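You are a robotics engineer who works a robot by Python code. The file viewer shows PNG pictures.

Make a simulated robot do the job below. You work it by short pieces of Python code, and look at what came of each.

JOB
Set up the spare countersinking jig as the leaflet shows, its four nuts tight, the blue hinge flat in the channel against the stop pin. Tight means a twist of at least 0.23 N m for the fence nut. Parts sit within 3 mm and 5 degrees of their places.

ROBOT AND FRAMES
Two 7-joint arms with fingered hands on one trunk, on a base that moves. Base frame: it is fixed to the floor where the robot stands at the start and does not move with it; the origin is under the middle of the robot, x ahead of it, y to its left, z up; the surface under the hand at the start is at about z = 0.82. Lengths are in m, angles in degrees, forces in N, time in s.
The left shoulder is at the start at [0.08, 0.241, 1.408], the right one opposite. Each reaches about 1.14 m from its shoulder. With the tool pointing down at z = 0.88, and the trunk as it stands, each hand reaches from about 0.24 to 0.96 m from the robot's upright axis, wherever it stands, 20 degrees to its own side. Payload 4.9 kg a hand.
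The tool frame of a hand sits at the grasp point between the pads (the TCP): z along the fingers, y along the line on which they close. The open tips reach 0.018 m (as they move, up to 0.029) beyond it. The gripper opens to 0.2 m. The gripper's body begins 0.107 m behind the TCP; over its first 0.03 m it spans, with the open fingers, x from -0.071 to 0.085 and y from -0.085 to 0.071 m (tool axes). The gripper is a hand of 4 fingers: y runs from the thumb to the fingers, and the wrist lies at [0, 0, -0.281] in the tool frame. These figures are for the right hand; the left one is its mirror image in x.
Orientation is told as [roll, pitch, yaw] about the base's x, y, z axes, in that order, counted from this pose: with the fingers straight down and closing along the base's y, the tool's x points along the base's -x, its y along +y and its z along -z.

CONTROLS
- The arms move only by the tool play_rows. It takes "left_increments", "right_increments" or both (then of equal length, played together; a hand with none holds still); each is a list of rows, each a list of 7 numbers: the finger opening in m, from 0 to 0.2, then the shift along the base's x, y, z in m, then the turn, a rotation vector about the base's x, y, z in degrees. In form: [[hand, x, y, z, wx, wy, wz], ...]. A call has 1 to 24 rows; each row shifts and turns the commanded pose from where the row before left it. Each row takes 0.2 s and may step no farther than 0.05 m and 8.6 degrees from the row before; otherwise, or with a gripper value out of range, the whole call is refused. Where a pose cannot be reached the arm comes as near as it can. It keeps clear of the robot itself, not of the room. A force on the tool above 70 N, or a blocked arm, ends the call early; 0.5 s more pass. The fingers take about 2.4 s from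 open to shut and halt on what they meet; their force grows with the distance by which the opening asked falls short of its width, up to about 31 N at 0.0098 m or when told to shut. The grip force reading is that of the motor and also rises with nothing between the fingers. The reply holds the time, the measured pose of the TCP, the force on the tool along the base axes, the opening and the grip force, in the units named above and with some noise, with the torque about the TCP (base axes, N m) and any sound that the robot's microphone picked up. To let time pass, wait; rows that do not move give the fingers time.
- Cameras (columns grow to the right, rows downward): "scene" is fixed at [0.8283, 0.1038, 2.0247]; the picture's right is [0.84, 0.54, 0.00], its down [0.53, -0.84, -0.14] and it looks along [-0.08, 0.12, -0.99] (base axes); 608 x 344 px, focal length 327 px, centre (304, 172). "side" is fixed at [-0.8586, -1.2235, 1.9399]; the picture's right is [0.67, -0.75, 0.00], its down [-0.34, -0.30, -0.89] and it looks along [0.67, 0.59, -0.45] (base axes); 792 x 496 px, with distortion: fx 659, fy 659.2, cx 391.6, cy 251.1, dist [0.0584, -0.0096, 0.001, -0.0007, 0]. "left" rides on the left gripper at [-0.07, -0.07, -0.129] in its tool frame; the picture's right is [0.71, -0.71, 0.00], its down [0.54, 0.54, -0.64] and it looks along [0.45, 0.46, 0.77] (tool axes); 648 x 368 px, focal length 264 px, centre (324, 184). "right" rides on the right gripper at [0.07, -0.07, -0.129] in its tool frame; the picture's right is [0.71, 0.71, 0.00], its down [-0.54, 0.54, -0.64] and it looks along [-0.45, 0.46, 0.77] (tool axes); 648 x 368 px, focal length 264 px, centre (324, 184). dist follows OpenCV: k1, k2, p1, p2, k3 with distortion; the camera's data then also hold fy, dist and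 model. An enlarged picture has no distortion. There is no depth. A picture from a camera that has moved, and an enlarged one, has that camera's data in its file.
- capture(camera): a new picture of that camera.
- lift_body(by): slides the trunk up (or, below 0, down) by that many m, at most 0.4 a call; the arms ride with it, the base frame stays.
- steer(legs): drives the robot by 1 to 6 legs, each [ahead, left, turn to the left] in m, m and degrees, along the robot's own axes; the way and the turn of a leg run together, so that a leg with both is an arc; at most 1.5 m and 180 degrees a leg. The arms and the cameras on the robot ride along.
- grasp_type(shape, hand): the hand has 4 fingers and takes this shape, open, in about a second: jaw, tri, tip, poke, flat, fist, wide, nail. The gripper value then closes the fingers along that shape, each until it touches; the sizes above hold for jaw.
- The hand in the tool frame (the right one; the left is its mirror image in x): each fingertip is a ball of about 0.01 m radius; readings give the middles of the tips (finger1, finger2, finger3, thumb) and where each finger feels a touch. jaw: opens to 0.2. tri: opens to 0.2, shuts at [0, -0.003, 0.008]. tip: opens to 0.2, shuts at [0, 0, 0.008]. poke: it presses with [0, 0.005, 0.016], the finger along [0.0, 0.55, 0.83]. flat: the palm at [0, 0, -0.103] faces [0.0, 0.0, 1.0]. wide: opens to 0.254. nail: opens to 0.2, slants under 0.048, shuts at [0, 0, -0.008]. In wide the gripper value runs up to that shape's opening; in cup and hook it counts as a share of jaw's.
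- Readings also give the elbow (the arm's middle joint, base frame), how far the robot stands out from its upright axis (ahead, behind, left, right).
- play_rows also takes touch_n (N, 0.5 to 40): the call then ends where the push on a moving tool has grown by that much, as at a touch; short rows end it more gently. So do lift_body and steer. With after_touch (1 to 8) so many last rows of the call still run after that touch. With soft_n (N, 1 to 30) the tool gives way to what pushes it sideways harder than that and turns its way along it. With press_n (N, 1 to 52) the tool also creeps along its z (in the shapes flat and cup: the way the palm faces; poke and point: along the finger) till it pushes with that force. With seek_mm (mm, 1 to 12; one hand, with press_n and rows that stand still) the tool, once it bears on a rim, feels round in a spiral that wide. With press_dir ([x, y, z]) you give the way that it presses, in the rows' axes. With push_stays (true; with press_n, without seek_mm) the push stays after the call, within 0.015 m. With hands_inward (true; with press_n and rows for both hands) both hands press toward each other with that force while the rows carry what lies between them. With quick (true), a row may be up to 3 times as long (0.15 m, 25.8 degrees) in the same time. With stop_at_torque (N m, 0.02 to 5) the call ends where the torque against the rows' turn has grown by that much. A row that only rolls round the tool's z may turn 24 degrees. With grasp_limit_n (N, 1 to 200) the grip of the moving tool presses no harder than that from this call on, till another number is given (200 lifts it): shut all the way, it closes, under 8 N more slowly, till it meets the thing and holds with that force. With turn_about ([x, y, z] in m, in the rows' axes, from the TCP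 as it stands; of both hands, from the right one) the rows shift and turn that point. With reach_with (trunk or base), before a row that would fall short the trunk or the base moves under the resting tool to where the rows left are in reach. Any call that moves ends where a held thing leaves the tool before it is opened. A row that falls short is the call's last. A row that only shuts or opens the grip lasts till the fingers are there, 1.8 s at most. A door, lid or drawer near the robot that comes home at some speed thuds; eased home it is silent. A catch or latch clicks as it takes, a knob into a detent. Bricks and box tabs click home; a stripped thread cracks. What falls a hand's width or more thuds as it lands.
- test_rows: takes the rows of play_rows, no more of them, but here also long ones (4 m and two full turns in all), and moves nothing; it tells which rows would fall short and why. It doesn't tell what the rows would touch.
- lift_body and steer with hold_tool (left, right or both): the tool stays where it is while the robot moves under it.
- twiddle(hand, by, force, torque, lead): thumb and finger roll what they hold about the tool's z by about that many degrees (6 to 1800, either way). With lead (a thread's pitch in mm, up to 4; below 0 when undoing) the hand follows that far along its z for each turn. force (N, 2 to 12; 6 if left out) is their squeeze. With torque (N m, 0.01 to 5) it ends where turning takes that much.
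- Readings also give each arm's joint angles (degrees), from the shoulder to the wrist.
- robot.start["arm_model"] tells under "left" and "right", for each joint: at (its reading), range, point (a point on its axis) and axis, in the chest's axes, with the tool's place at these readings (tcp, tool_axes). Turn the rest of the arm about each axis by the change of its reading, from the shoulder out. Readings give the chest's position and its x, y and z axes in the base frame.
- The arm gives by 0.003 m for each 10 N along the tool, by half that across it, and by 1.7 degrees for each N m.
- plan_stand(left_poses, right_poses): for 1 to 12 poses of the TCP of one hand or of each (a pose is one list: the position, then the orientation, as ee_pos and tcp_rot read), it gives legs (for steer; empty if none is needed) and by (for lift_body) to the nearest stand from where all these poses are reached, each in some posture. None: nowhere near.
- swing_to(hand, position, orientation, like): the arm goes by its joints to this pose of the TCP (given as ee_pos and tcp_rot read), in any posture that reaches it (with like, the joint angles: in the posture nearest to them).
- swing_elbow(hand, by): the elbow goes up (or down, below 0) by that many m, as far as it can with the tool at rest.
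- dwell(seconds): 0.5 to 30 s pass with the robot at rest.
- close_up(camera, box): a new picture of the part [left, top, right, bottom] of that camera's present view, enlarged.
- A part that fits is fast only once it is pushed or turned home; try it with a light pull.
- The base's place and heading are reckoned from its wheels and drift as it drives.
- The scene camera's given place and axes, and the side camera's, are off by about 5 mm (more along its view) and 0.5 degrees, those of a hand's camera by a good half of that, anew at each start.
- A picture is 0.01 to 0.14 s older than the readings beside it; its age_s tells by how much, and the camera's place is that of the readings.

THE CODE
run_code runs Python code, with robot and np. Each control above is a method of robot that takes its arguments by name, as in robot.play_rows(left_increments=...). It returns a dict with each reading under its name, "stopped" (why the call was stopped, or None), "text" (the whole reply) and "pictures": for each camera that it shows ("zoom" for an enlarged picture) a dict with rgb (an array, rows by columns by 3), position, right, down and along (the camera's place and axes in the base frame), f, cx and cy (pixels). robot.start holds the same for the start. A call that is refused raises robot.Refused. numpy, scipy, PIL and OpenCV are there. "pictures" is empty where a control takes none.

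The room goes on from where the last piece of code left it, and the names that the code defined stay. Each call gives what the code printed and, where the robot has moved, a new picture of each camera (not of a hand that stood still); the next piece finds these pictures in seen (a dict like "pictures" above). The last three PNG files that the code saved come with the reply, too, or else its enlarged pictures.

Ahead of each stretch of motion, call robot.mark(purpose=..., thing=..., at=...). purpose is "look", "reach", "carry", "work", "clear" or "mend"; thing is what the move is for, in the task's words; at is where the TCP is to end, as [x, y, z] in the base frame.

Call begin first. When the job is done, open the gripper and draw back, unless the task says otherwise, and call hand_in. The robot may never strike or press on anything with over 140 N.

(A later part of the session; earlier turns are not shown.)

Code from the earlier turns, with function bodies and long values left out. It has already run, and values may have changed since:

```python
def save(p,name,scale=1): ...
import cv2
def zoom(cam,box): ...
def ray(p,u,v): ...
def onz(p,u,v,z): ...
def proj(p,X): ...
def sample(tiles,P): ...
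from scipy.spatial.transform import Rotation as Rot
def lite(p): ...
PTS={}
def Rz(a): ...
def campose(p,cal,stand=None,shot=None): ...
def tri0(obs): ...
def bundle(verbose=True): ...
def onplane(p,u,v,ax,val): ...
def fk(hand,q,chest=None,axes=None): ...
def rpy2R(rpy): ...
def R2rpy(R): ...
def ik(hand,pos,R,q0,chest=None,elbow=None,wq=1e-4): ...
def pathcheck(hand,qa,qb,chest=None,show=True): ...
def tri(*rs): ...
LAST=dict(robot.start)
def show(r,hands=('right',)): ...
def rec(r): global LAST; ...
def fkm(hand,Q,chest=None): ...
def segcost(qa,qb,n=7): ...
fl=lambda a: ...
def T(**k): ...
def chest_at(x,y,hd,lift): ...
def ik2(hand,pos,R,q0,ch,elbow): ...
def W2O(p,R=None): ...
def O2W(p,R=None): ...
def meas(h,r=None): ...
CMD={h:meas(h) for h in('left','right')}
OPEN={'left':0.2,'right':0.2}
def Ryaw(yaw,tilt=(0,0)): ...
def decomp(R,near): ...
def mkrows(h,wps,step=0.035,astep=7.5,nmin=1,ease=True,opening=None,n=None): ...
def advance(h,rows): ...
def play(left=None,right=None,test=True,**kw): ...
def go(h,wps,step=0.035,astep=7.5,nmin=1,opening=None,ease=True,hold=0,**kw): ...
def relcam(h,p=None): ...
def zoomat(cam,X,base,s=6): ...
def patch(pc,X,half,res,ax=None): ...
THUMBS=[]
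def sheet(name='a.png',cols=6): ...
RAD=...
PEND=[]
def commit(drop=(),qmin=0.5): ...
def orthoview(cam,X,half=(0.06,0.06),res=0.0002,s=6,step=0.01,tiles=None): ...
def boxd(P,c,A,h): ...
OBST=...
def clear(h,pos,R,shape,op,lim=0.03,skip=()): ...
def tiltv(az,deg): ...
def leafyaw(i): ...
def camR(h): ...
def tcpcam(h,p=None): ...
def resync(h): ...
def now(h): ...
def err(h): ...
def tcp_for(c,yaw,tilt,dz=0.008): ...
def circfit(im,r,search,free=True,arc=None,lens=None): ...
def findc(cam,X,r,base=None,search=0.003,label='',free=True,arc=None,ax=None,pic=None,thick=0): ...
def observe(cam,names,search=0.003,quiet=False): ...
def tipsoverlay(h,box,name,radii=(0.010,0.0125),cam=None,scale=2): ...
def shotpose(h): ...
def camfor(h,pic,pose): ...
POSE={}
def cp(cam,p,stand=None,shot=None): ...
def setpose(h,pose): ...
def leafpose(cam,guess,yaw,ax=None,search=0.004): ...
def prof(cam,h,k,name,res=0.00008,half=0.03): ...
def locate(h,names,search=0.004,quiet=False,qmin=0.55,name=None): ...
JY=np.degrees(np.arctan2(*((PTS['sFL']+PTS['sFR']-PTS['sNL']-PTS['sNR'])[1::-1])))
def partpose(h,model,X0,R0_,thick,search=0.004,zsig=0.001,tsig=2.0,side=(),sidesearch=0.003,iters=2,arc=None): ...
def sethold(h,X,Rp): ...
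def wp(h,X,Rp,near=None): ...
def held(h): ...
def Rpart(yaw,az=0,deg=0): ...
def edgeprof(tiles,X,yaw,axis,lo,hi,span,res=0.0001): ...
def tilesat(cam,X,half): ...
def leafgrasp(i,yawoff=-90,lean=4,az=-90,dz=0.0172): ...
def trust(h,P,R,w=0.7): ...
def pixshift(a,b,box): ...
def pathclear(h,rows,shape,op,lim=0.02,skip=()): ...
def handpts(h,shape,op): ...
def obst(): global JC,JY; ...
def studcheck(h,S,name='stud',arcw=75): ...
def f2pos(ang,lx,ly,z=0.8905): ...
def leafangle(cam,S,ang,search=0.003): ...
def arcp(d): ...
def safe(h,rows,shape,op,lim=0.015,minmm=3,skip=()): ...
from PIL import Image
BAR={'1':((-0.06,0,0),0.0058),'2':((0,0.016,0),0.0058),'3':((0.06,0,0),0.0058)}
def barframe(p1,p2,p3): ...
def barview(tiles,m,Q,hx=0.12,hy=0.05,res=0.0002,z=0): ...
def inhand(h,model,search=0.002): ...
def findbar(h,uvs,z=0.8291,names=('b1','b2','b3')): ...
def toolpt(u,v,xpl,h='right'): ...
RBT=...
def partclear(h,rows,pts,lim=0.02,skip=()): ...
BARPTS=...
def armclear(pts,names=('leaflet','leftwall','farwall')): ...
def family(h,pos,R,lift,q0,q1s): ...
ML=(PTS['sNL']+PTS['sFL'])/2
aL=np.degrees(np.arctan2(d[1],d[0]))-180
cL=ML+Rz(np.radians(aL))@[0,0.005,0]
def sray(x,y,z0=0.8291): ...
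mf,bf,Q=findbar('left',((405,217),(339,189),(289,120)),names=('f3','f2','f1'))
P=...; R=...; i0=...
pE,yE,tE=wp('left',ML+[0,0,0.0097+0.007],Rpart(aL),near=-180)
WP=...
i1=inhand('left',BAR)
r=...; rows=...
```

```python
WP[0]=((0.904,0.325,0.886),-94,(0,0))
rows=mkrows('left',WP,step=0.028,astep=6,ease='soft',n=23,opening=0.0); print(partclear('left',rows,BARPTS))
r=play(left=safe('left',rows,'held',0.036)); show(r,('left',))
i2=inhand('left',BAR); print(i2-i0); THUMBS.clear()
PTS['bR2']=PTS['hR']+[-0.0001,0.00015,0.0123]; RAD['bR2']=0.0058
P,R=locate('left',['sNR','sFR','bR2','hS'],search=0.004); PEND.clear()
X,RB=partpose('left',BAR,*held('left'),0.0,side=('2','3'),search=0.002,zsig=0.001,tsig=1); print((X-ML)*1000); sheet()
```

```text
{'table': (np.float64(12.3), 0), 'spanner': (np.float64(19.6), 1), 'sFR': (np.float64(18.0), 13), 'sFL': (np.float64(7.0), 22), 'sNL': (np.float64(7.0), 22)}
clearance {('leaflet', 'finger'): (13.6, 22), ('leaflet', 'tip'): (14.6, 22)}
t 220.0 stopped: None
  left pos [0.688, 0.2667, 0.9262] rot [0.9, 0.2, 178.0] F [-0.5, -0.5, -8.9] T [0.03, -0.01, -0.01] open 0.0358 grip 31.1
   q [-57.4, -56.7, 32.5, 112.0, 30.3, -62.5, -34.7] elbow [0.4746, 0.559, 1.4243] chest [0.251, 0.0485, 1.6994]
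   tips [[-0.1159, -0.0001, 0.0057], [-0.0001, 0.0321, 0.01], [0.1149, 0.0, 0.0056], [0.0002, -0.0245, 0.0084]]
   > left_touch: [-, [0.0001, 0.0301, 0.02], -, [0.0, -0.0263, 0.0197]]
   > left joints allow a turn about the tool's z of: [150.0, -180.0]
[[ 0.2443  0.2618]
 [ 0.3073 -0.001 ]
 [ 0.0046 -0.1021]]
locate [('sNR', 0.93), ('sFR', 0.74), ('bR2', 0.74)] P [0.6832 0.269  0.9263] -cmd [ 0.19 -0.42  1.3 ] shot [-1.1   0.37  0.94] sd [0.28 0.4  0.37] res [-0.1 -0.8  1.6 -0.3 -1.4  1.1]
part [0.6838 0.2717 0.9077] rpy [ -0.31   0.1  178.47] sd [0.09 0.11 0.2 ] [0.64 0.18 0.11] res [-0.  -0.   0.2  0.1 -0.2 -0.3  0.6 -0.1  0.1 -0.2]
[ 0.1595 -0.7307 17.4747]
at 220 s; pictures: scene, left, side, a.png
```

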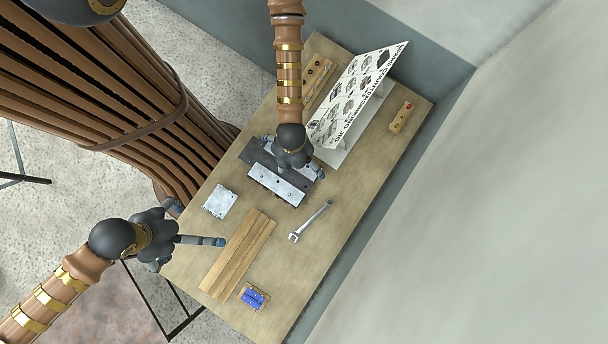

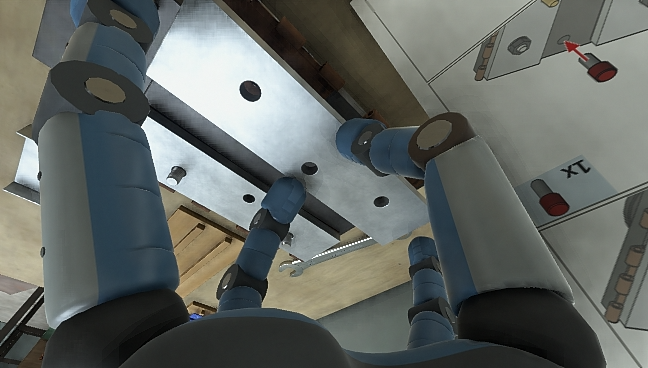

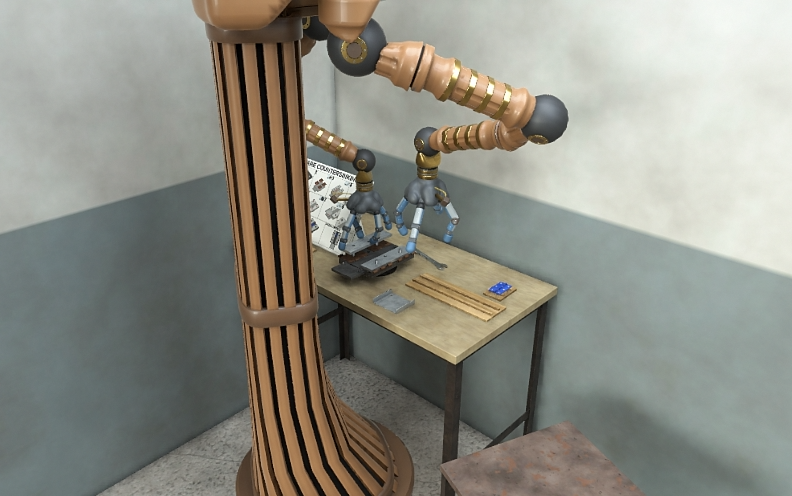

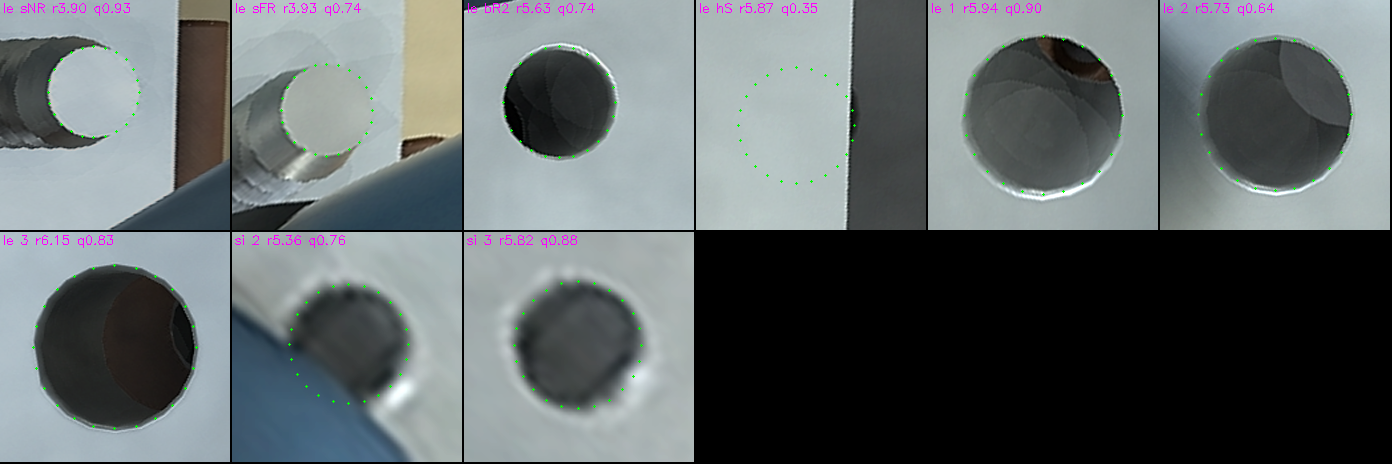

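```python
def overlay(cam,box,name,pts,gain=1.3,scale=2):
    z=zoom(cam,box); pc=cp(cam,z); im=np.clip(cv2.resize(z['rgb'].astype(np.uint8),None,fx=scale,fy=scale,interpolation=cv2.INTER_CUBIC)*gain,0,255).astype(np.uint8)
    for Pp,col in pts:
        for u,v in proj(pc,np.atleast_2d(Pp))*scale:
            if abs(u)<1e4 and abs(v)<1e4: cv2.circle(im,(int(u),int(v)),2,col,-1)
    Image.fromarray(im).save(name)
c_,A_,h_=OBST['leaflet']; edge=np.array([c_+A_@[t,-h_[1],h_[2]] for t in np.arange(-h_[0],h_[0],0.01)])
S_=handpts('left','held',0.031); fp=S_[(S_[:,1]<-0.01)&(S_[:,4]!=3)&(S_[:,4]<4)][:,:3]@R.T+P
overlay('left',[330,0,648,200],'a.png',[(edge,(255,0,0)),(fp,(0,255,0))])
overlay('side',[320,200,400,255],'b.png',[(edge,(255,0,0)),(fp,(0,255,0))],1.0)
for dz in(0,-0.02,-0.026,-0.03): print(dz,[c for c in clear('left',P+[0,0.0007,dz],R,'held',0.031,0.02) if c[0]=='leaflet'],[c for c in clear('left',P+[0,0.0007,dz],R,'held',0.046,0.02) if c[0]=='leaflet'])
```

```text
0 [('leaflet', 'finger', 15.0), ('leaflet', 'tip', 16.1)] [('leaflet', 'finger', 12.2), ('leaflet', 'tip', 12.6)]
-0.02 [('leaflet', 'finger', 6.3), ('leaflet', 'tip', 9.6), ('leaflet', 'palm', 18.2)] [('leaflet', 'finger', 3.6), ('leaflet', 'tip', 5.0), ('leaflet', 'palm', 18.2)]
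-0.026 [('leaflet', 'finger', 3.8), ('leaflet', 'tip', 8.2), ('leaflet', 'palm', 16.1)] [('leaflet', 'finger', 1.2), ('leaflet', 'tip', 3.1), ('leaflet', 'palm', 16.1)]
-0.03 [('leaflet', 'finger', 2.1), ('leaflet', 'tip', 7.4), ('leaflet', 'palm', 14.7)] [('leaflet', 'finger', -0.5), ('leaflet', 'tip', 2.1), ('leaflet', 'palm', 14.7)]
at 220 s; pictures: a.png, b.png
```

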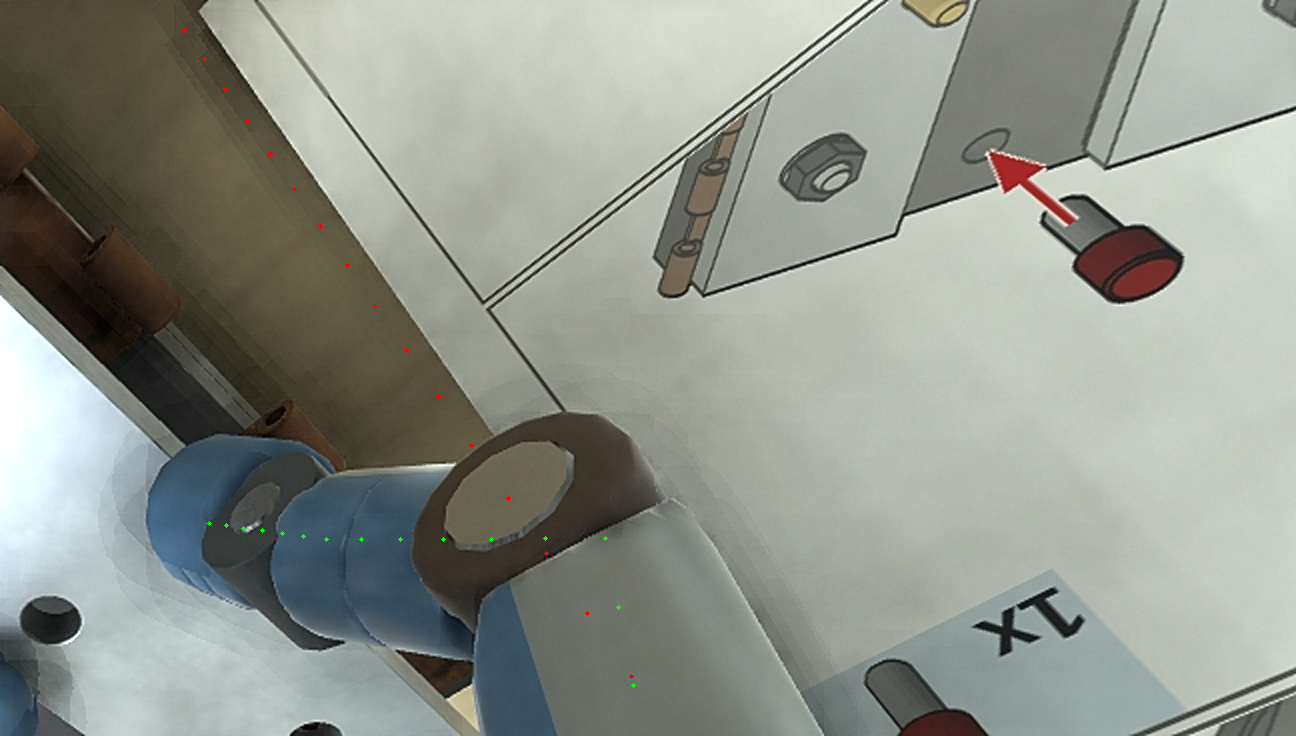

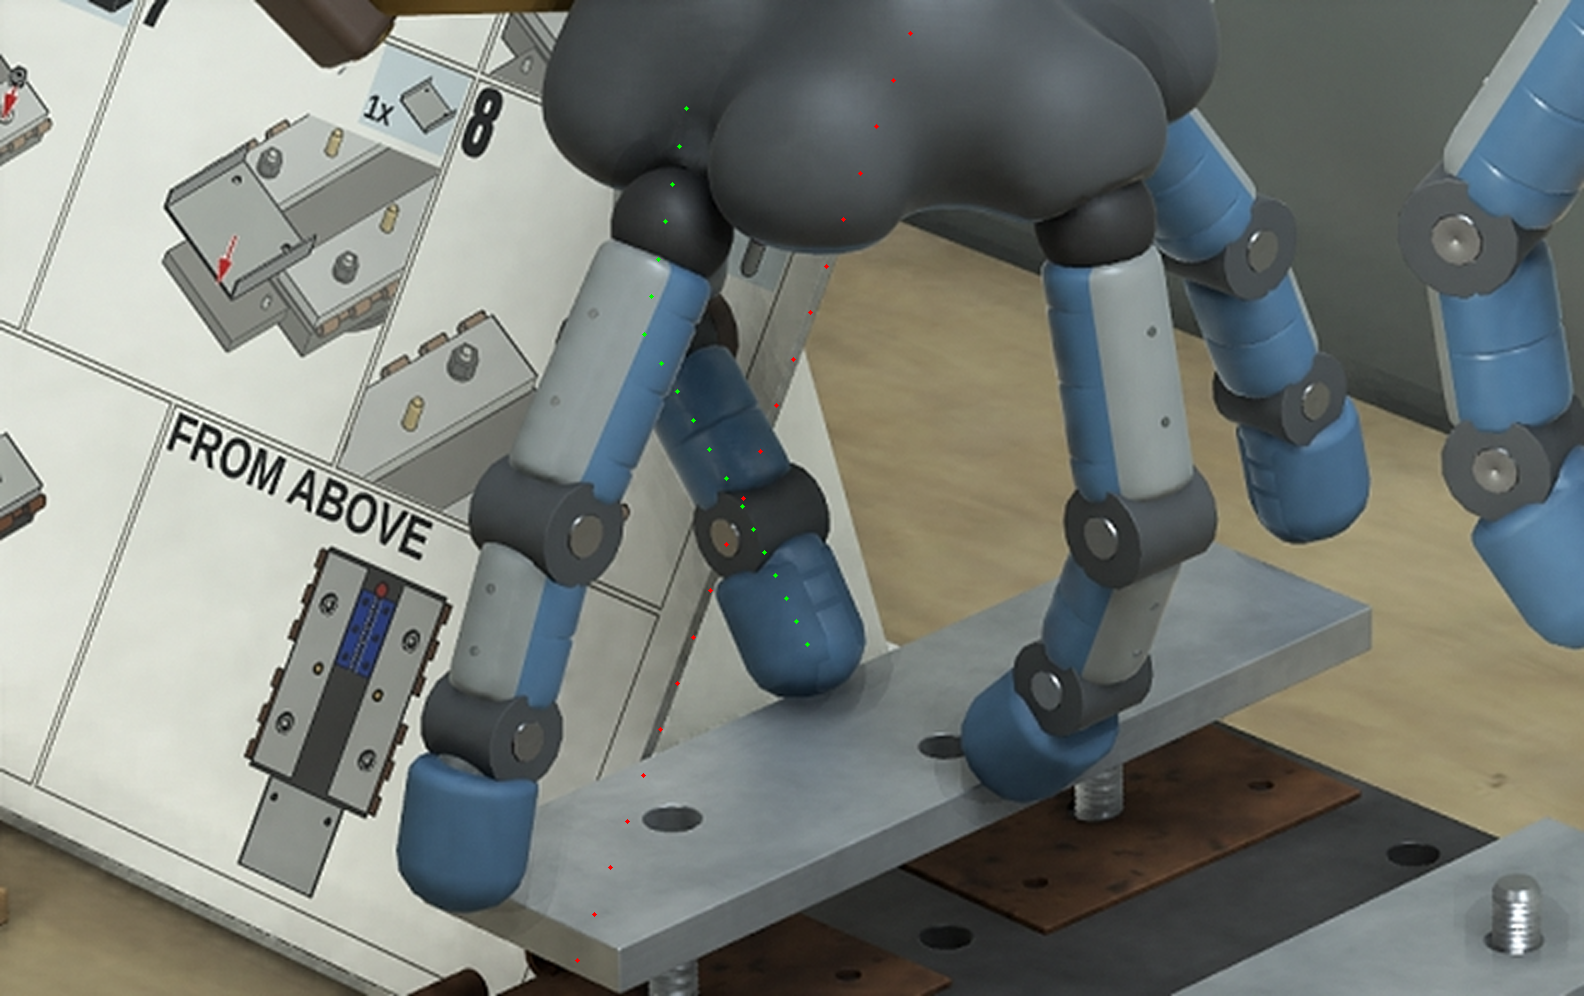

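```python
CMD['left']=W2O(P,R); sethold('left',X,RB)
rowsA=mkrows('left',[wp('left',ML+[0,0,0.0135],Rpart(aL))],nmin=2,ease=False,opening=0.0)
rows=rowsA+[[0.0,0,0,-0.0015,0,0,0]]*2+[[0.0,0,0,-0.003,0,0,0]]*8
r=play(left=rows,touch_n=5); show(r,('left',))
THUMBS.clear(); P,R=locate('left',['sNR','sNL','sFL','bR2'],search=0.004); PEND.clear()
X,RB=partpose('left',{'2':BAR['2']},*held('left'),0.0,side=('2',),search=0.002,zsig=0.0005,tsig=0.5); print((X+RB@[0,0.016,0]-PTS['hL'])*1000); sheet()
```

```text
t 222.9 stopped: None
  left pos [0.6888, 0.2687, 0.8961] rot [1.5, 0.0, 178.0] F [0.1, 0.9, -9.0] T [0.02, 0.03, 0.0] open 0.0358 grip 31.2
   q [-57.7, -54.8, 31.9, 107.3, 30.6, -59.3, -36.3] elbow [0.4771, 0.5469, 1.4137] chest [0.2506, 0.0486, 1.6995]
   tips [[-0.1159, -0.0001, 0.0057], [-0.0001, 0.0321, 0.01], [0.1149, 0.0, 0.0056], [0.0002, -0.0245, 0.0084]]
   > left_touch: [-, [-0.0004, 0.0295, 0.0196], -, [0.0007, -0.0263, 0.0193]]
   > left joints allow a turn about the tool's z of: [160.0, -180.0]
locate [('sNL', 1.0), ('sFL', 0.85), ('bR2', 0.86)] P [0.6822 0.2707 0.8977] -cmd [-0.85  0.87  2.36] shot [-2.25  0.93  1.66] sd [0.22 0.22 0.27] res [ 0.8 -0.3  0.4  0.1 -1.6  0.1]
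part [0.6828 0.2731 0.8788] rpy [  0.31  -0.11 178.29] sd [3.16 0.23 0.32] [ 0.49  0.5  11.31] res [-0.1 -0.1  0.4 -0.9]
[-0.7182  0.8048 13.6334]
at 223 s; pictures: scene, left, side, a.png
```

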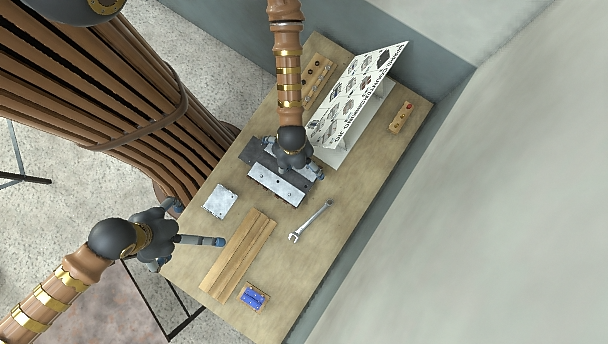

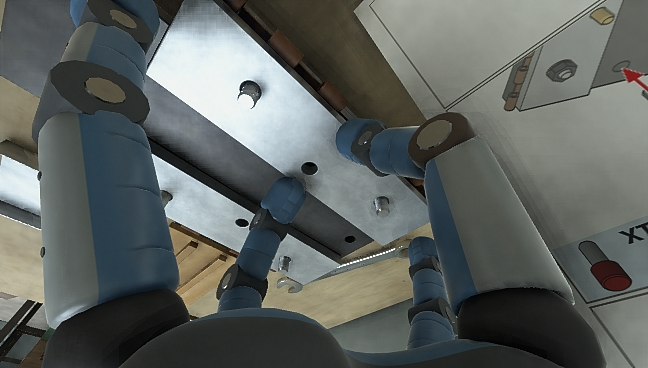

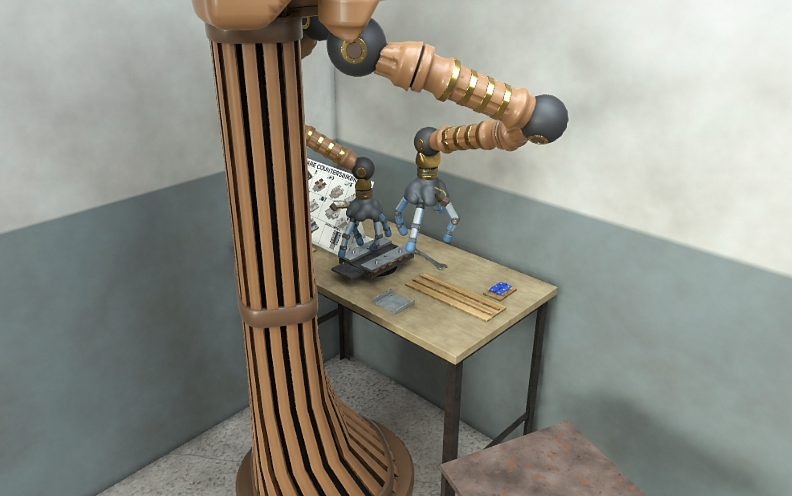

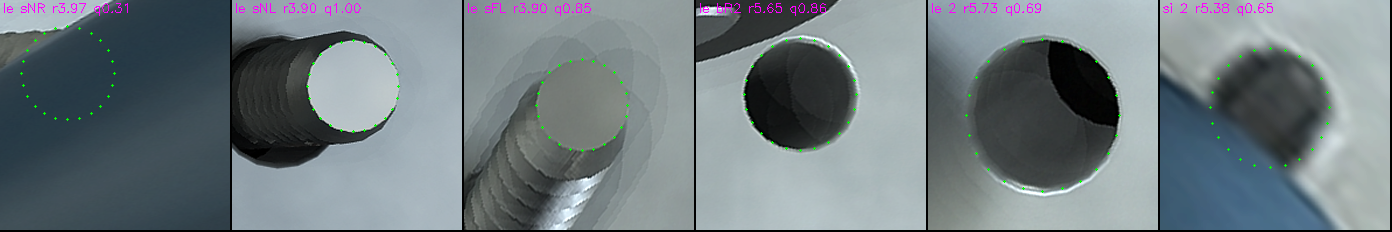

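```python
r=play(left=[[0.0,0.0005,-0.0008,-0.0005,0,0,0],[0.0,0,0,-0.002,0,0,0],[0.0,0,0,-0.0015,0,0,0]]); show(r,('left',))
robot.mark(purpose='clear',thing='fence bar',at=fl(CMD['left'][0]+[0,0,0.04]))
r=play(left=[[0.046,0,0,0,0,0,0]]); show(r,('left',))
THUMBS.clear(); P,R=locate('left',['sNL','sFL','bR2'],search=0.004); PEND.clear()
f=findc('left',PTS['hL']+[0,0,0.0123],0.0058,None,0.002,'2'); print((f['X']-PTS['hL'])*1000); sheet()
qL=r['left_joint angles']
for nm,pos in(('d1',(0.938,0.587,0.869)),('d2',(0.939,0.632,0.869)),('red',(0.9405,0.677,0.866))):
    for lift in(0.17,0.21,0.25):
        fam=family('left',np.array(pos),Ryaw(-46.7),lift,[-73,-40,76,64,43,-62,50],np.arange(-90,61,30))
        print(nm,lift,[(q[[0,1,3,6]].round(0).tolist(),round(pts[3][2],2),armclear(pts)['leaflet'],armclear(pts)['leftwall']) for q,pts in fam])
```

```text
t 223.7 stopped: None
  left pos [0.6888, 0.2672, 0.8956] rot [1.6, 0.0, 178.0] F [-0.6, -0.3, -0.3] T [-0.01, 0.02, -0.01] open 0.0359 grip 30.8
   q [-57.9, -54.6, 32.0, 106.9, 30.8, -59.1, -36.5] elbow [0.4772, 0.5471, 1.4136] chest [0.2491, 0.0485, 1.6997]
   tips [[-0.1159, -0.0001, 0.0057], [-0.0001, 0.0321, 0.01], [0.1149, 0.0, 0.0056], [0.0002, -0.0245, 0.0084]]
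   > left_touch: [-, [0.0008, 0.0302, 0.0198], -, [0.0, -0.0258, 0.0185]]
   > left joints allow a turn about the tool's z of: [160.0, -180.0]
t 225.7 stopped: None
  left pos [0.6885, 0.2675, 0.8957] rot [1.4, 0.0, 177.9] F [-1.0, -0.2, 0.2] T [-0.02, -0.03, 0.0] open 0.0468 grip 0.1
   q [-57.8, -54.7, 32.0, 107.0, 30.7, -59.2, -36.4] elbow [0.4757, 0.5475, 1.4091] chest [0.2493, 0.0485, 1.6996]
   tips [[-0.1473, 0.0002, -0.0133], [0.0004, 0.0328, 0.0075], [0.1452, -0.0002, -0.0131], [-0.0004, -0.033, 0.0085]]
   > left_mean force: [0.56, -0.41, -2.06]
   > right_mean force: [-0.07, 0.03, 0.07]
   > left joints allow a turn about the tool's z of: [160.0, -180.0]
locate [('sNL', 1.0), ('sFL', 0.86), ('bR2', 0.75)] P [0.6824 0.2702 0.8965] -cmd [-1.14  1.11  5.21] shot [-1.98  0.89  1.05] sd [0.24 0.22 0.29] res [ 1.6 -0.4  0.1 -0.3 -2.4  0.6]
[ 0.005   0.7049 12.3   ]
d1 0.17 [([60.0, 24.0, 68.0, 0.0], np.float64(1.18), 29, 143)]
d1 0.21 [([60.0, 24.0, 62.0, 0.0], np.float64(1.23), 48, 143)]
d1 0.25 [([-90.0, -28.0, 53.0, 15.0], np.float64(1.28), 62, 143), ([60.0, 26.0, 53.0, -0.0], np.float64(1.27), 67, 143)]
d2 0.17 [([60.0, 29.0, 61.0, -5.0], np.float64(1.21), 40, 98)]
d2 0.21 [([60.0, 31.0, 54.0, -6.0], np.float64(1.25), 61, 98)]
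d2 0.25 [([-90.0, -34.0, 44.0, 12.0], np.float64(1.31), 72, 98), ([60.0, 34.0, 44.0, -7.0], np.float64(1.3), 81, 98)]
red 0.17 [([60.0, 37.0, 52.0, -12.0], np.float64(1.24), 57, 53)]
red 0.21 [([60.0, 40.0, 42.0, -13.0], np.float64(1.29), 80, 53)]
red 0.25 [([-90.0, -44.0, 27.0, 10.0], np.float64(1.36), 87, 53)]
at 226 s; pictures: scene, left, side, a.png
```

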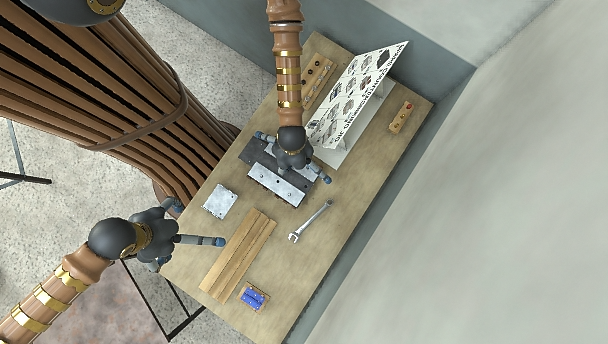

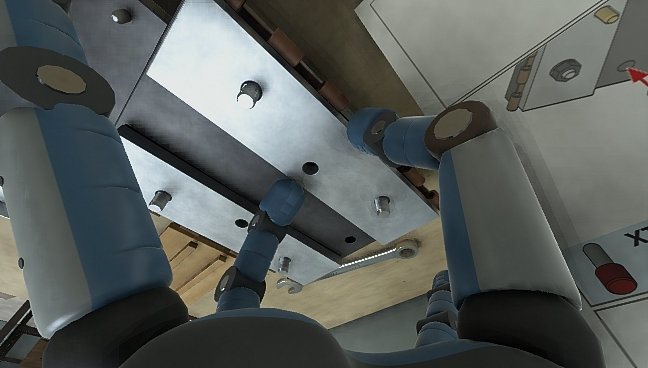

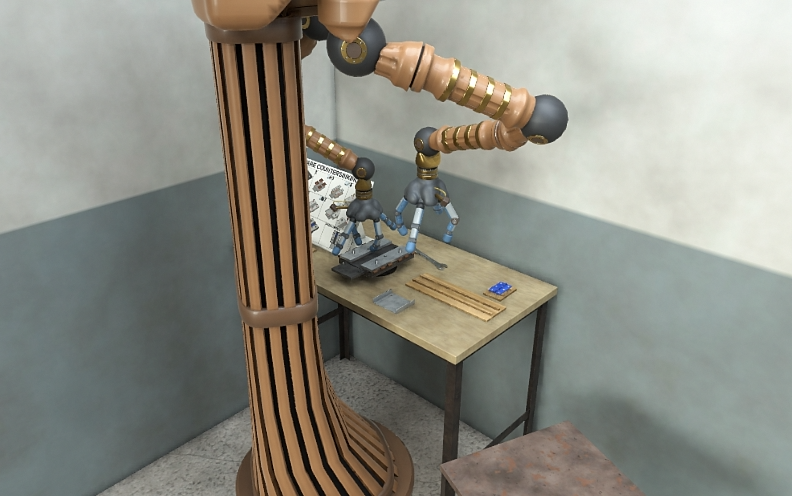

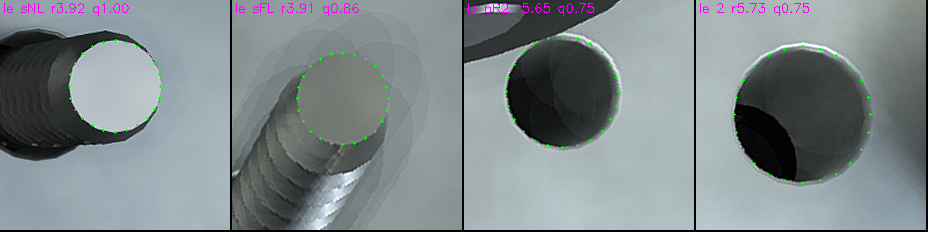

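```python
CMD['left']=W2O(P,R); OPEN['left']=0.046
PTS['bL2']=f['X'].copy(); RAD['bL2']=0.0058
OBST['barL']=(np.r_[(ML+Rz(np.radians(JY))@[0,-0.005,0])[:2],0.8727],Rz(np.radians(JY)),np.array([0.1056,0.0279,0.005]))
for nm,pos in(('d1',(0.938,0.587,0.869)),('d2',(0.939,0.632,0.869)),('red',(0.9405,0.677,0.866)),('above',(0.92,0.55,1.13))):
    for lift in(0.20,0.23,0.26,0.29):
        out=[]
        for q1 in(-106,-98,-90,-80,-70,-60):
            fam=family('left',np.array(pos),Ryaw(-46.7),lift,[q1,-45,80,55,43,-62,30],[q1])
            out+=[(q[[0,1,3,6]].round(0).astype(int).tolist(),pts[3].round(2).tolist()[1:],armclear(pts)['leaflet']) for q,pts in fam]
        print(nm,lift,out)
```

```text
d1 0.2 [([-80, -29, 63, 20], [0.41, 1.23], 45), ([-70, -52, 63, 40], [0.53, 1.33], 72)]
d1 0.23 [([-80, -66, 58, 45], [0.55, 1.43], 96)]
d1 0.26 [([-80, -59, 51, 40], [0.53, 1.42], 94)]
d1 0.29 [([-90, -63, 43, 34], [0.51, 1.46], 102)]
d2 0.2 [([-80, -35, 56, 18], [0.44, 1.26], 54)]
d2 0.23 [([-80, -38, 49, 19], [0.45, 1.3], 68)]
d2 0.26 [([-90, -35, 41, 12], [0.42, 1.32], 77), ([-80, -48, 41, 25], [0.49, 1.37], 86)]
d2 0.29 [([-90, -42, 28, 15], [0.44, 1.38], 91)]
red 0.2 [([-80, -43, 45, 17], [0.48, 1.29], 66)]
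red 0.23 [([-90, -40, 36, 9], [0.45, 1.32], 76)]
red 0.26 []
red 0.29 []
above 0.2 [([-60, -54, 99, 50], [0.56, 1.35], 254)]
above 0.23 [([-70, -33, 97, 31], [0.45, 1.28], 211), ([-60, -50, 97, 47], [0.55, 1.36], 257)]
above 0.26 [([-80, -26, 95, 22], [0.39, 1.28], 208), ([-70, -31, 95, 30], [0.44, 1.3], 223), ([-60, -47, 95, 45], [0.53, 1.37], 262)]
above 0.29 [([-80, -24, 93, 21], [0.39, 1.3], 223), ([-70, -29, 93, 28], [0.43, 1.32], 235), ([-60, -60, 93, 53], [0.58, 1.47], 294)]
at 226 s; pictures: none, as the robot has not moved
```

```python
OBST['leaflet']=(OBST['leaflet'][0]+[-0.001,0.002,0],OBST['leaflet'][1],OBST['leaflet'][2])
p0=O2W(CMD['left'][0])
robot.mark(purpose='clear',thing='fence bar',at=fl(W2O(np.array([0.82,0.19,0.98]))))
rows=mkrows('left',[(p0+[-0.002,-0.003,0.022],None,None),((0.70,0.21,0.985),-165,(0,0)),((0.82,0.185,1.05),-105,(0,0),0.06)],step=0.035,astep=8)
r=play(left=safe('left',rows,'tip',None,0.02,minmm=-1))
robot.mark(purpose='reach',thing='brass dowel',at=fl(W2O(PTS['d1']+[0,0,0.0025])))
r=rec(robot.lift_body(by=-0.07))
for h in('left','right'): CMD[h]=(CMD[h][0]+[0,0,-0.07],CMD[h][1])
r=rec(robot.grasp_type(shape='jaw',hand='left')); OPEN['left']=r['left_opening']; show(r,('left',))
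YD=-45+JY
gd=PTS['d1']+[0,0,0.0025]
rows=mkrows('left',[((0.885,0.29,0.97),-65,(0,0),0.11),((0.925,0.42,0.955),YD,(0,0),0.05),(gd+[0,-0.02,0.045],YD,(0,0),0.032),(gd+[0,0,0.026],YD,(0,0),0.032)],step=0.035,astep=7,ease='soft')
print(len(rows),np.round([w[0] for w in rows],3)); safe('left',rows,'jaw',None,0.03)
print(robot.test_rows(left_increments=rows[:24])['text'])
```

```text
clearance {('leaflet', 'finger'): (8.6, 0), ('leaflet', 'tip'): (10.0, 0), ('barL', 'tip'): (13.9, 0), ('leaves', 'tip'): (17.0, 0)}
t 231.1 stopped: None
  left pos [0.8252, 0.1822, 0.9774] rot [-0.1, 0.1, -106.0] F [0.1, 0.6, 0.0] T [0.0, 0.05, 0.0] open 0.1911 grip 0.1
   q [-50.0, -26.2, 59.5, 115.9, 22.6, -100.9, 15.8] elbow [0.4585, 0.3851, 1.2193] chest [0.2491, 0.0467, 1.628]
   tips [[-0.1118, -0.0002, 0.008], [-0.001, 0.1087, 0.0083], [0.1116, 0.0001, 0.0077], [-0.0002, -0.1075, 0.0094]]
16 [0.188 0.181 0.17  0.155 0.138 0.12  0.102 0.081 0.061 0.049 0.042 0.036 0.033 0.032 0.032 0.032]
clearance {('farwall', 'palm'): (17.2, 12), ('farwall', 'finger'): (23.4, 12), ('d1', 'tip'): (15.9, 15), ('d2', 'tip'): (20.6, 15)}
every row is in reach
left fingertips at the last pose, as now bent (base frame): [[1.021, 0.501, 0.882], [1.027, 0.658, 0.881], [0.872, 0.665, 0.883], [0.865, 0.509, 0.883]]
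at 231 s; pictures: scene, right, left, side
```

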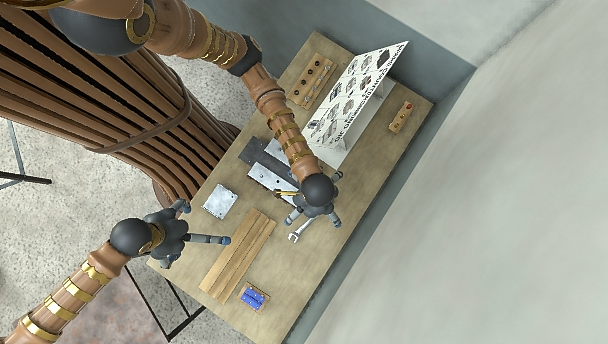

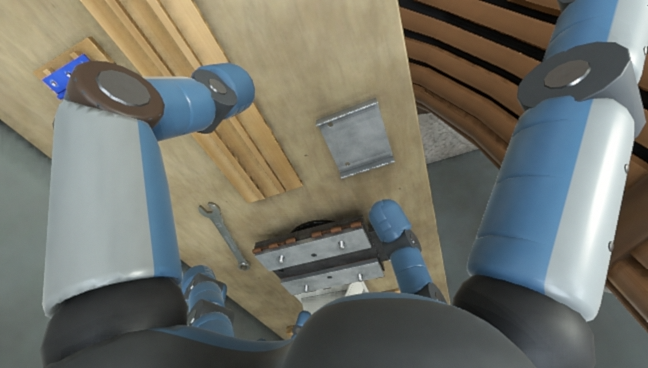

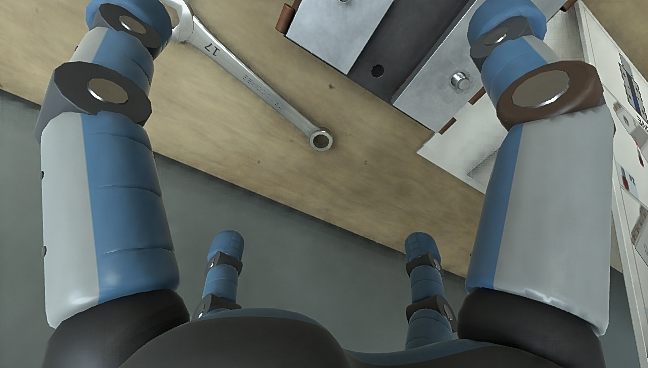

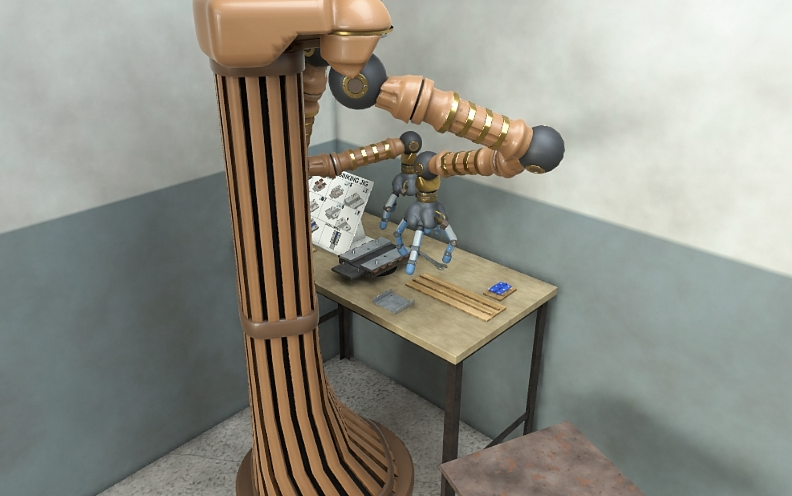

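```python
THUMBS.clear(); PEND.clear()
P,R=locate('left',['hS','sFL','sFR'],search=0.004); commit(); THUMBS.clear()
trust('left',P,R,0.6)
rows=mkrows('left',[((0.885,0.29,0.97),-65,(0,0),0.115),((0.925,0.42,0.955),YD,(0,0),0.055),(gd+[0,-0.02,0.045],YD,(0,0),0.032),(gd+[0,0,0.026],YD,(0,0),0.032)],step=0.035,astep=7,ease='soft')
r=play(left=safe('left',rows,'jaw',None,0.02)); show(r,('left',))
print(armclear(fk('left',r['left_joint angles'],r['chest position'],r['chest axes'])[2]))
save(zoom('left',[243,60,405,230]),'b.png',2)
```

```text
locate [('hS', 0.72), ('sFL', 1.0)] P [0.8211 0.1833 0.9766] -cmd [ 1.12 -1.73 -3.36] shot [-0.28 -1.54  0.19] sd [0.27 0.37 0.53] res [-0.4 -0.7  0.3  0.6]
clearance {('farwall', 'palm'): (17.2, 12), ('d1', 'tip'): (15.9, 15)}
t 234.9 stopped: None
  left pos [0.9461, 0.5849, 0.8909] rot [-0.1, 0.0, -47.4] F [-0.7, -0.2, 0.0] T [0.03, 0.01, 0.01] open 0.0322 grip 0.1
   q [-73.4, -35.1, 113.6, 64.0, 32.3, -81.1, 26.3] elbow [0.5634, 0.4509, 1.2747] chest [0.2513, 0.0495, 1.63]
   tips [[-0.0228, 0.0001, 0.0069], [0.0005, 0.0233, 0.0073], [0.0248, 0.0, 0.0067], [0.0, -0.0254, 0.0077]]
   > left joints allow a turn about the tool's z of: [210.0, -150.0]
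{'leaflet': 77, 'leftwall': 142, 'farwall': 37}
at 235 s; pictures: scene, left, side, b.png
```

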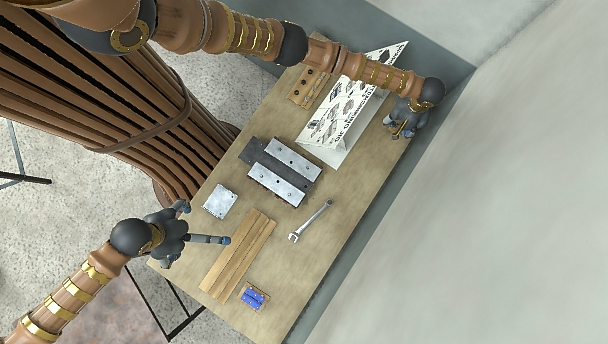

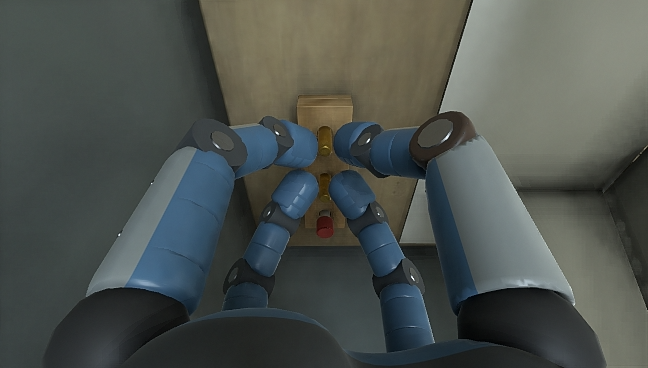

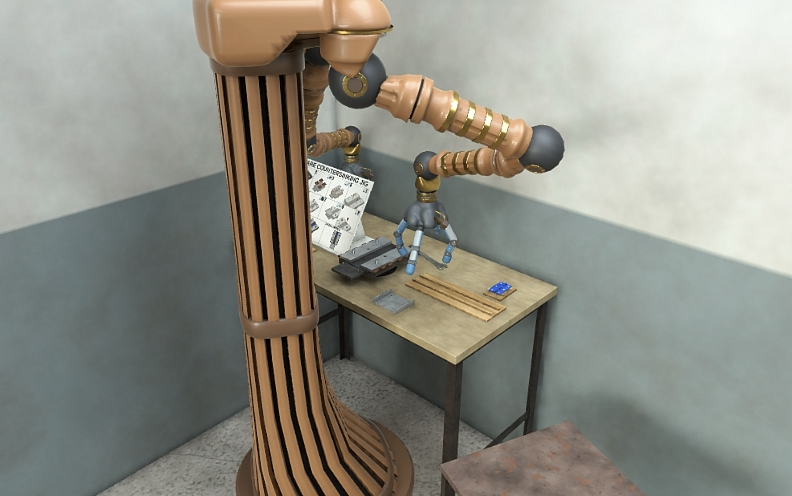

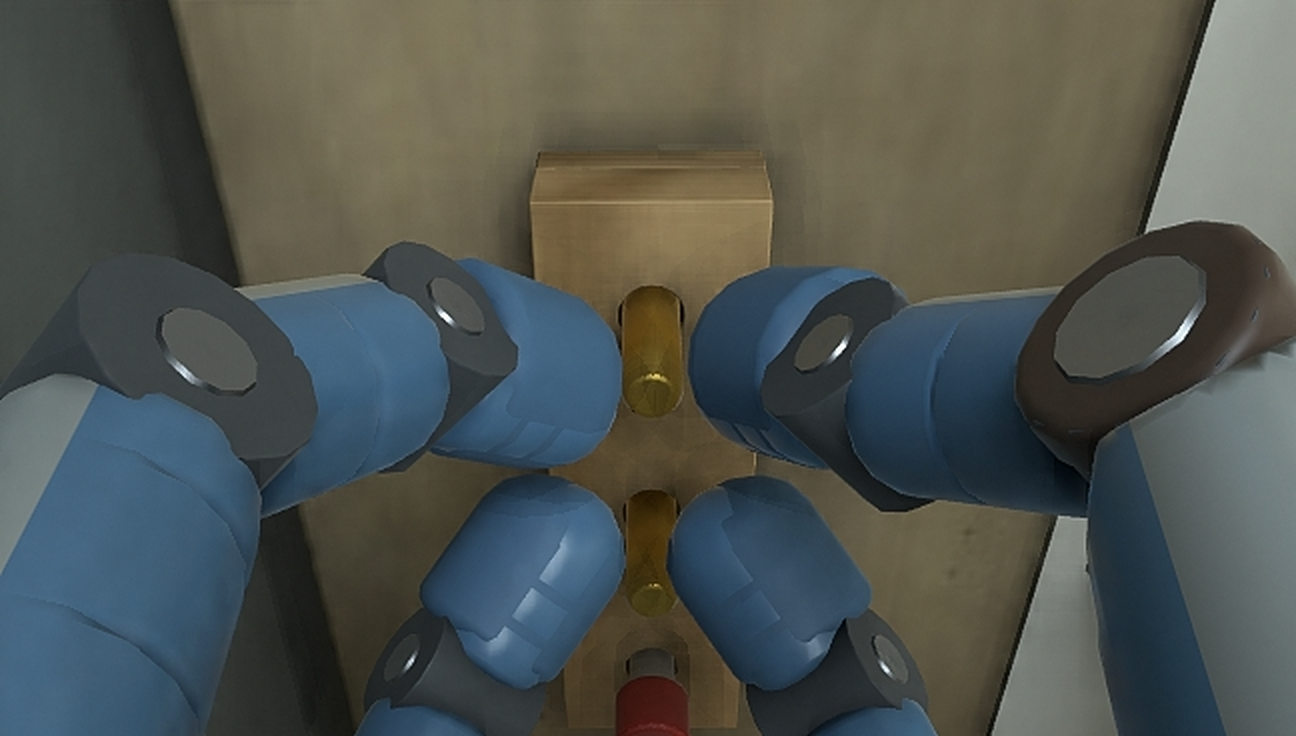

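```python
THUMBS.clear(); POSE.pop('left',None); P,R=now('left'); print(P,O2W(CMD['left'][0]))
base=robot.capture(camera='left')['pictures']['left']
for n in('d1','d2'):
    f=findc('left',PTS[n],0.0036,base,0.004,n); print(n,f['X'],(f['X']-PTS[n])*1000,f['r'],f['q'],'in tool',R.T@(f['X']-P)*1000)
sheet('a.png')
z=zoom('left',[270,100,378,161]); save(z,'b.png',2); zd1=z
z=zoom('left',[270,185,378,246]); save(z,'c.png',2); zd2=z
```

```text
[0.9411 0.5887 0.8914] [0.9381 0.5874 0.8948]
d1 [0.9391 0.5887 0.8663] [1.0766 1.3102 0.    ] 0.003582716392509832 0.5833333333333334 in tool [ 1.4082 -1.3655 25.1785]
d2 [0.9407 0.6331 0.8657] [1.3981 1.3162 0.    ] 0.003770238981282706 0.5694444444444444 in tool [32.7106 30.1833 25.5958]
at 235 s; pictures: a.png, b.png, c.png
```

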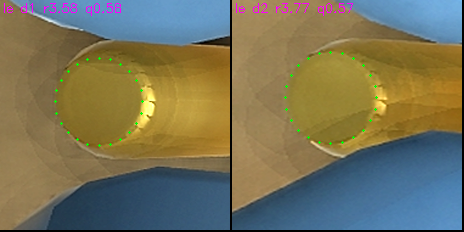

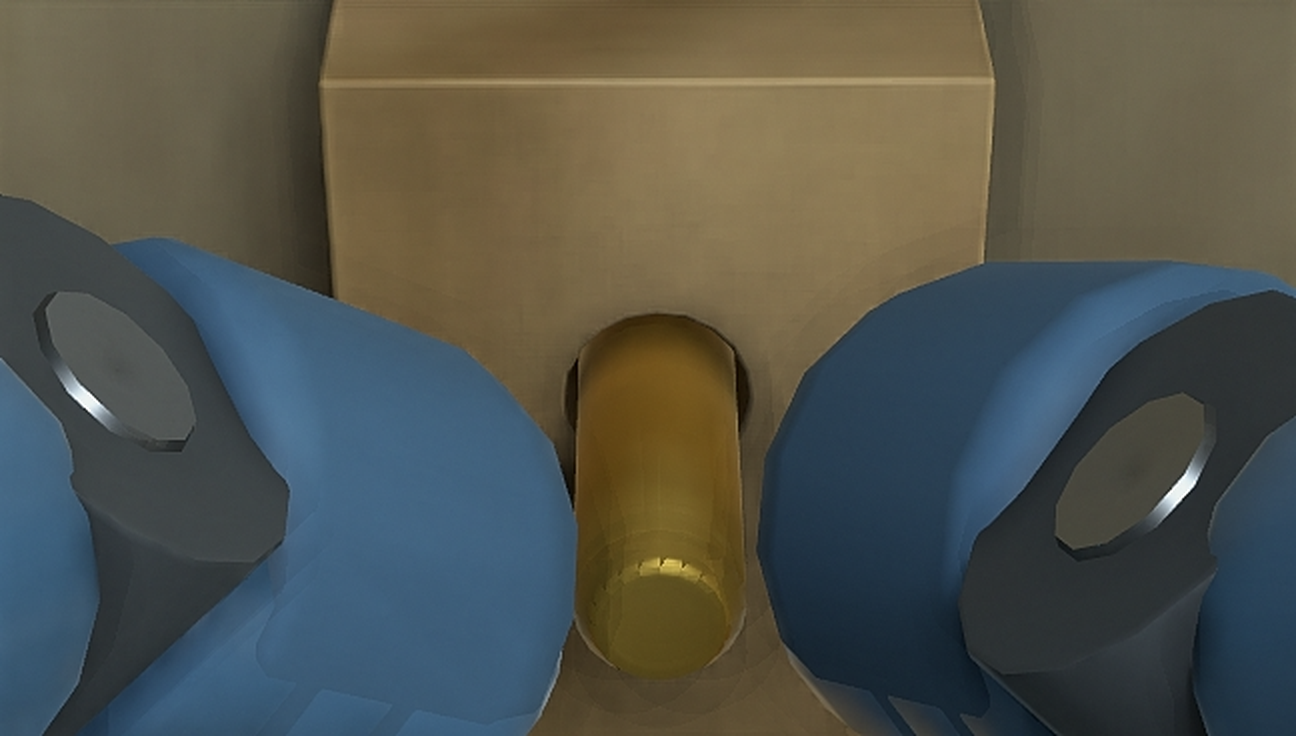

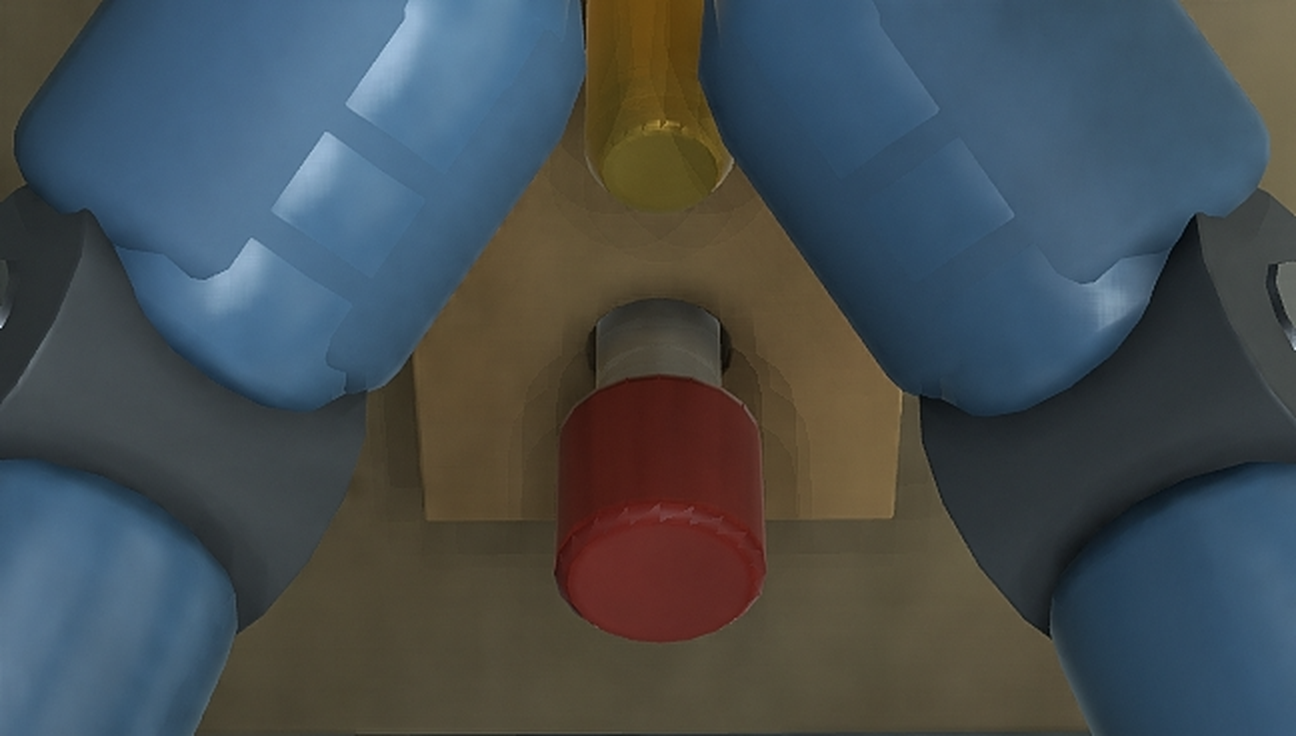

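```python
pc=cp('left',zd2); pcr=pc
print('red top',tri(ray(pc,661/2,583/2),sray(0.9440,0.6920)),'hole',onz(pc,659/2,348/2,0.8403),'hole1',onz(cp('left',zd1),657/2,398/2,0.8403))
CMD['left']=W2O(P,R); D1=PTS['d1']+[0.0011,0.0013,0]
rows=mkrows('left',[(D1+[0,0,0.016],YD,(0,0),0.030),(D1+[0,0,0.0022],YD,(0,0),0.028)],step=0.008)
r=play(left=rows); r=play(left=[[0.0,0,0,0,0,0,0]]*2,grasp_limit_n=7); show(r,('left',))
save(zoom('left',[270,115,378,215]),'b.png',2)
```

```text
red top [0.9411 0.6739 0.8664] hole [0.942  0.6763 0.8403] hole1 [0.9395 0.5884 0.8403]
t 237.6 stopped: None
  left pos [0.9433, 0.5842, 0.8684] rot [0.0, 0.0, -47.4] F [1.2, 0.3, 0.4] T [-0.01, 0.01, 0.01] open 0.0057 grip 6.7
   q [-74.5, -34.9, 113.3, 60.5, 32.5, -77.9, 25.8] elbow [0.5654, 0.4477, 1.2707] chest [0.2514, 0.0496, 1.63]
   tips [[-0.0117, 0.0006, 0.0079], [-0.0006, 0.0124, 0.0081], [0.0126, -0.0001, 0.0082], [-0.0003, -0.0126, 0.0079]]
   > left_mean force: [0.17, -0.11, 0.23]
   > left_touch: [[-0.0047, -0.0001, 0.008], [0.0001, 0.005, 0.0086], [0.0049, 0.0004, 0.0075], [-0.0001, -0.0052, 0.0079]]
   > right_mean force: [0.05, 0.2, 0.22]
   > left joints allow a turn about the tool's z of: [210.0, -150.0]
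at 238 s; pictures: scene, left, side, b.png
```

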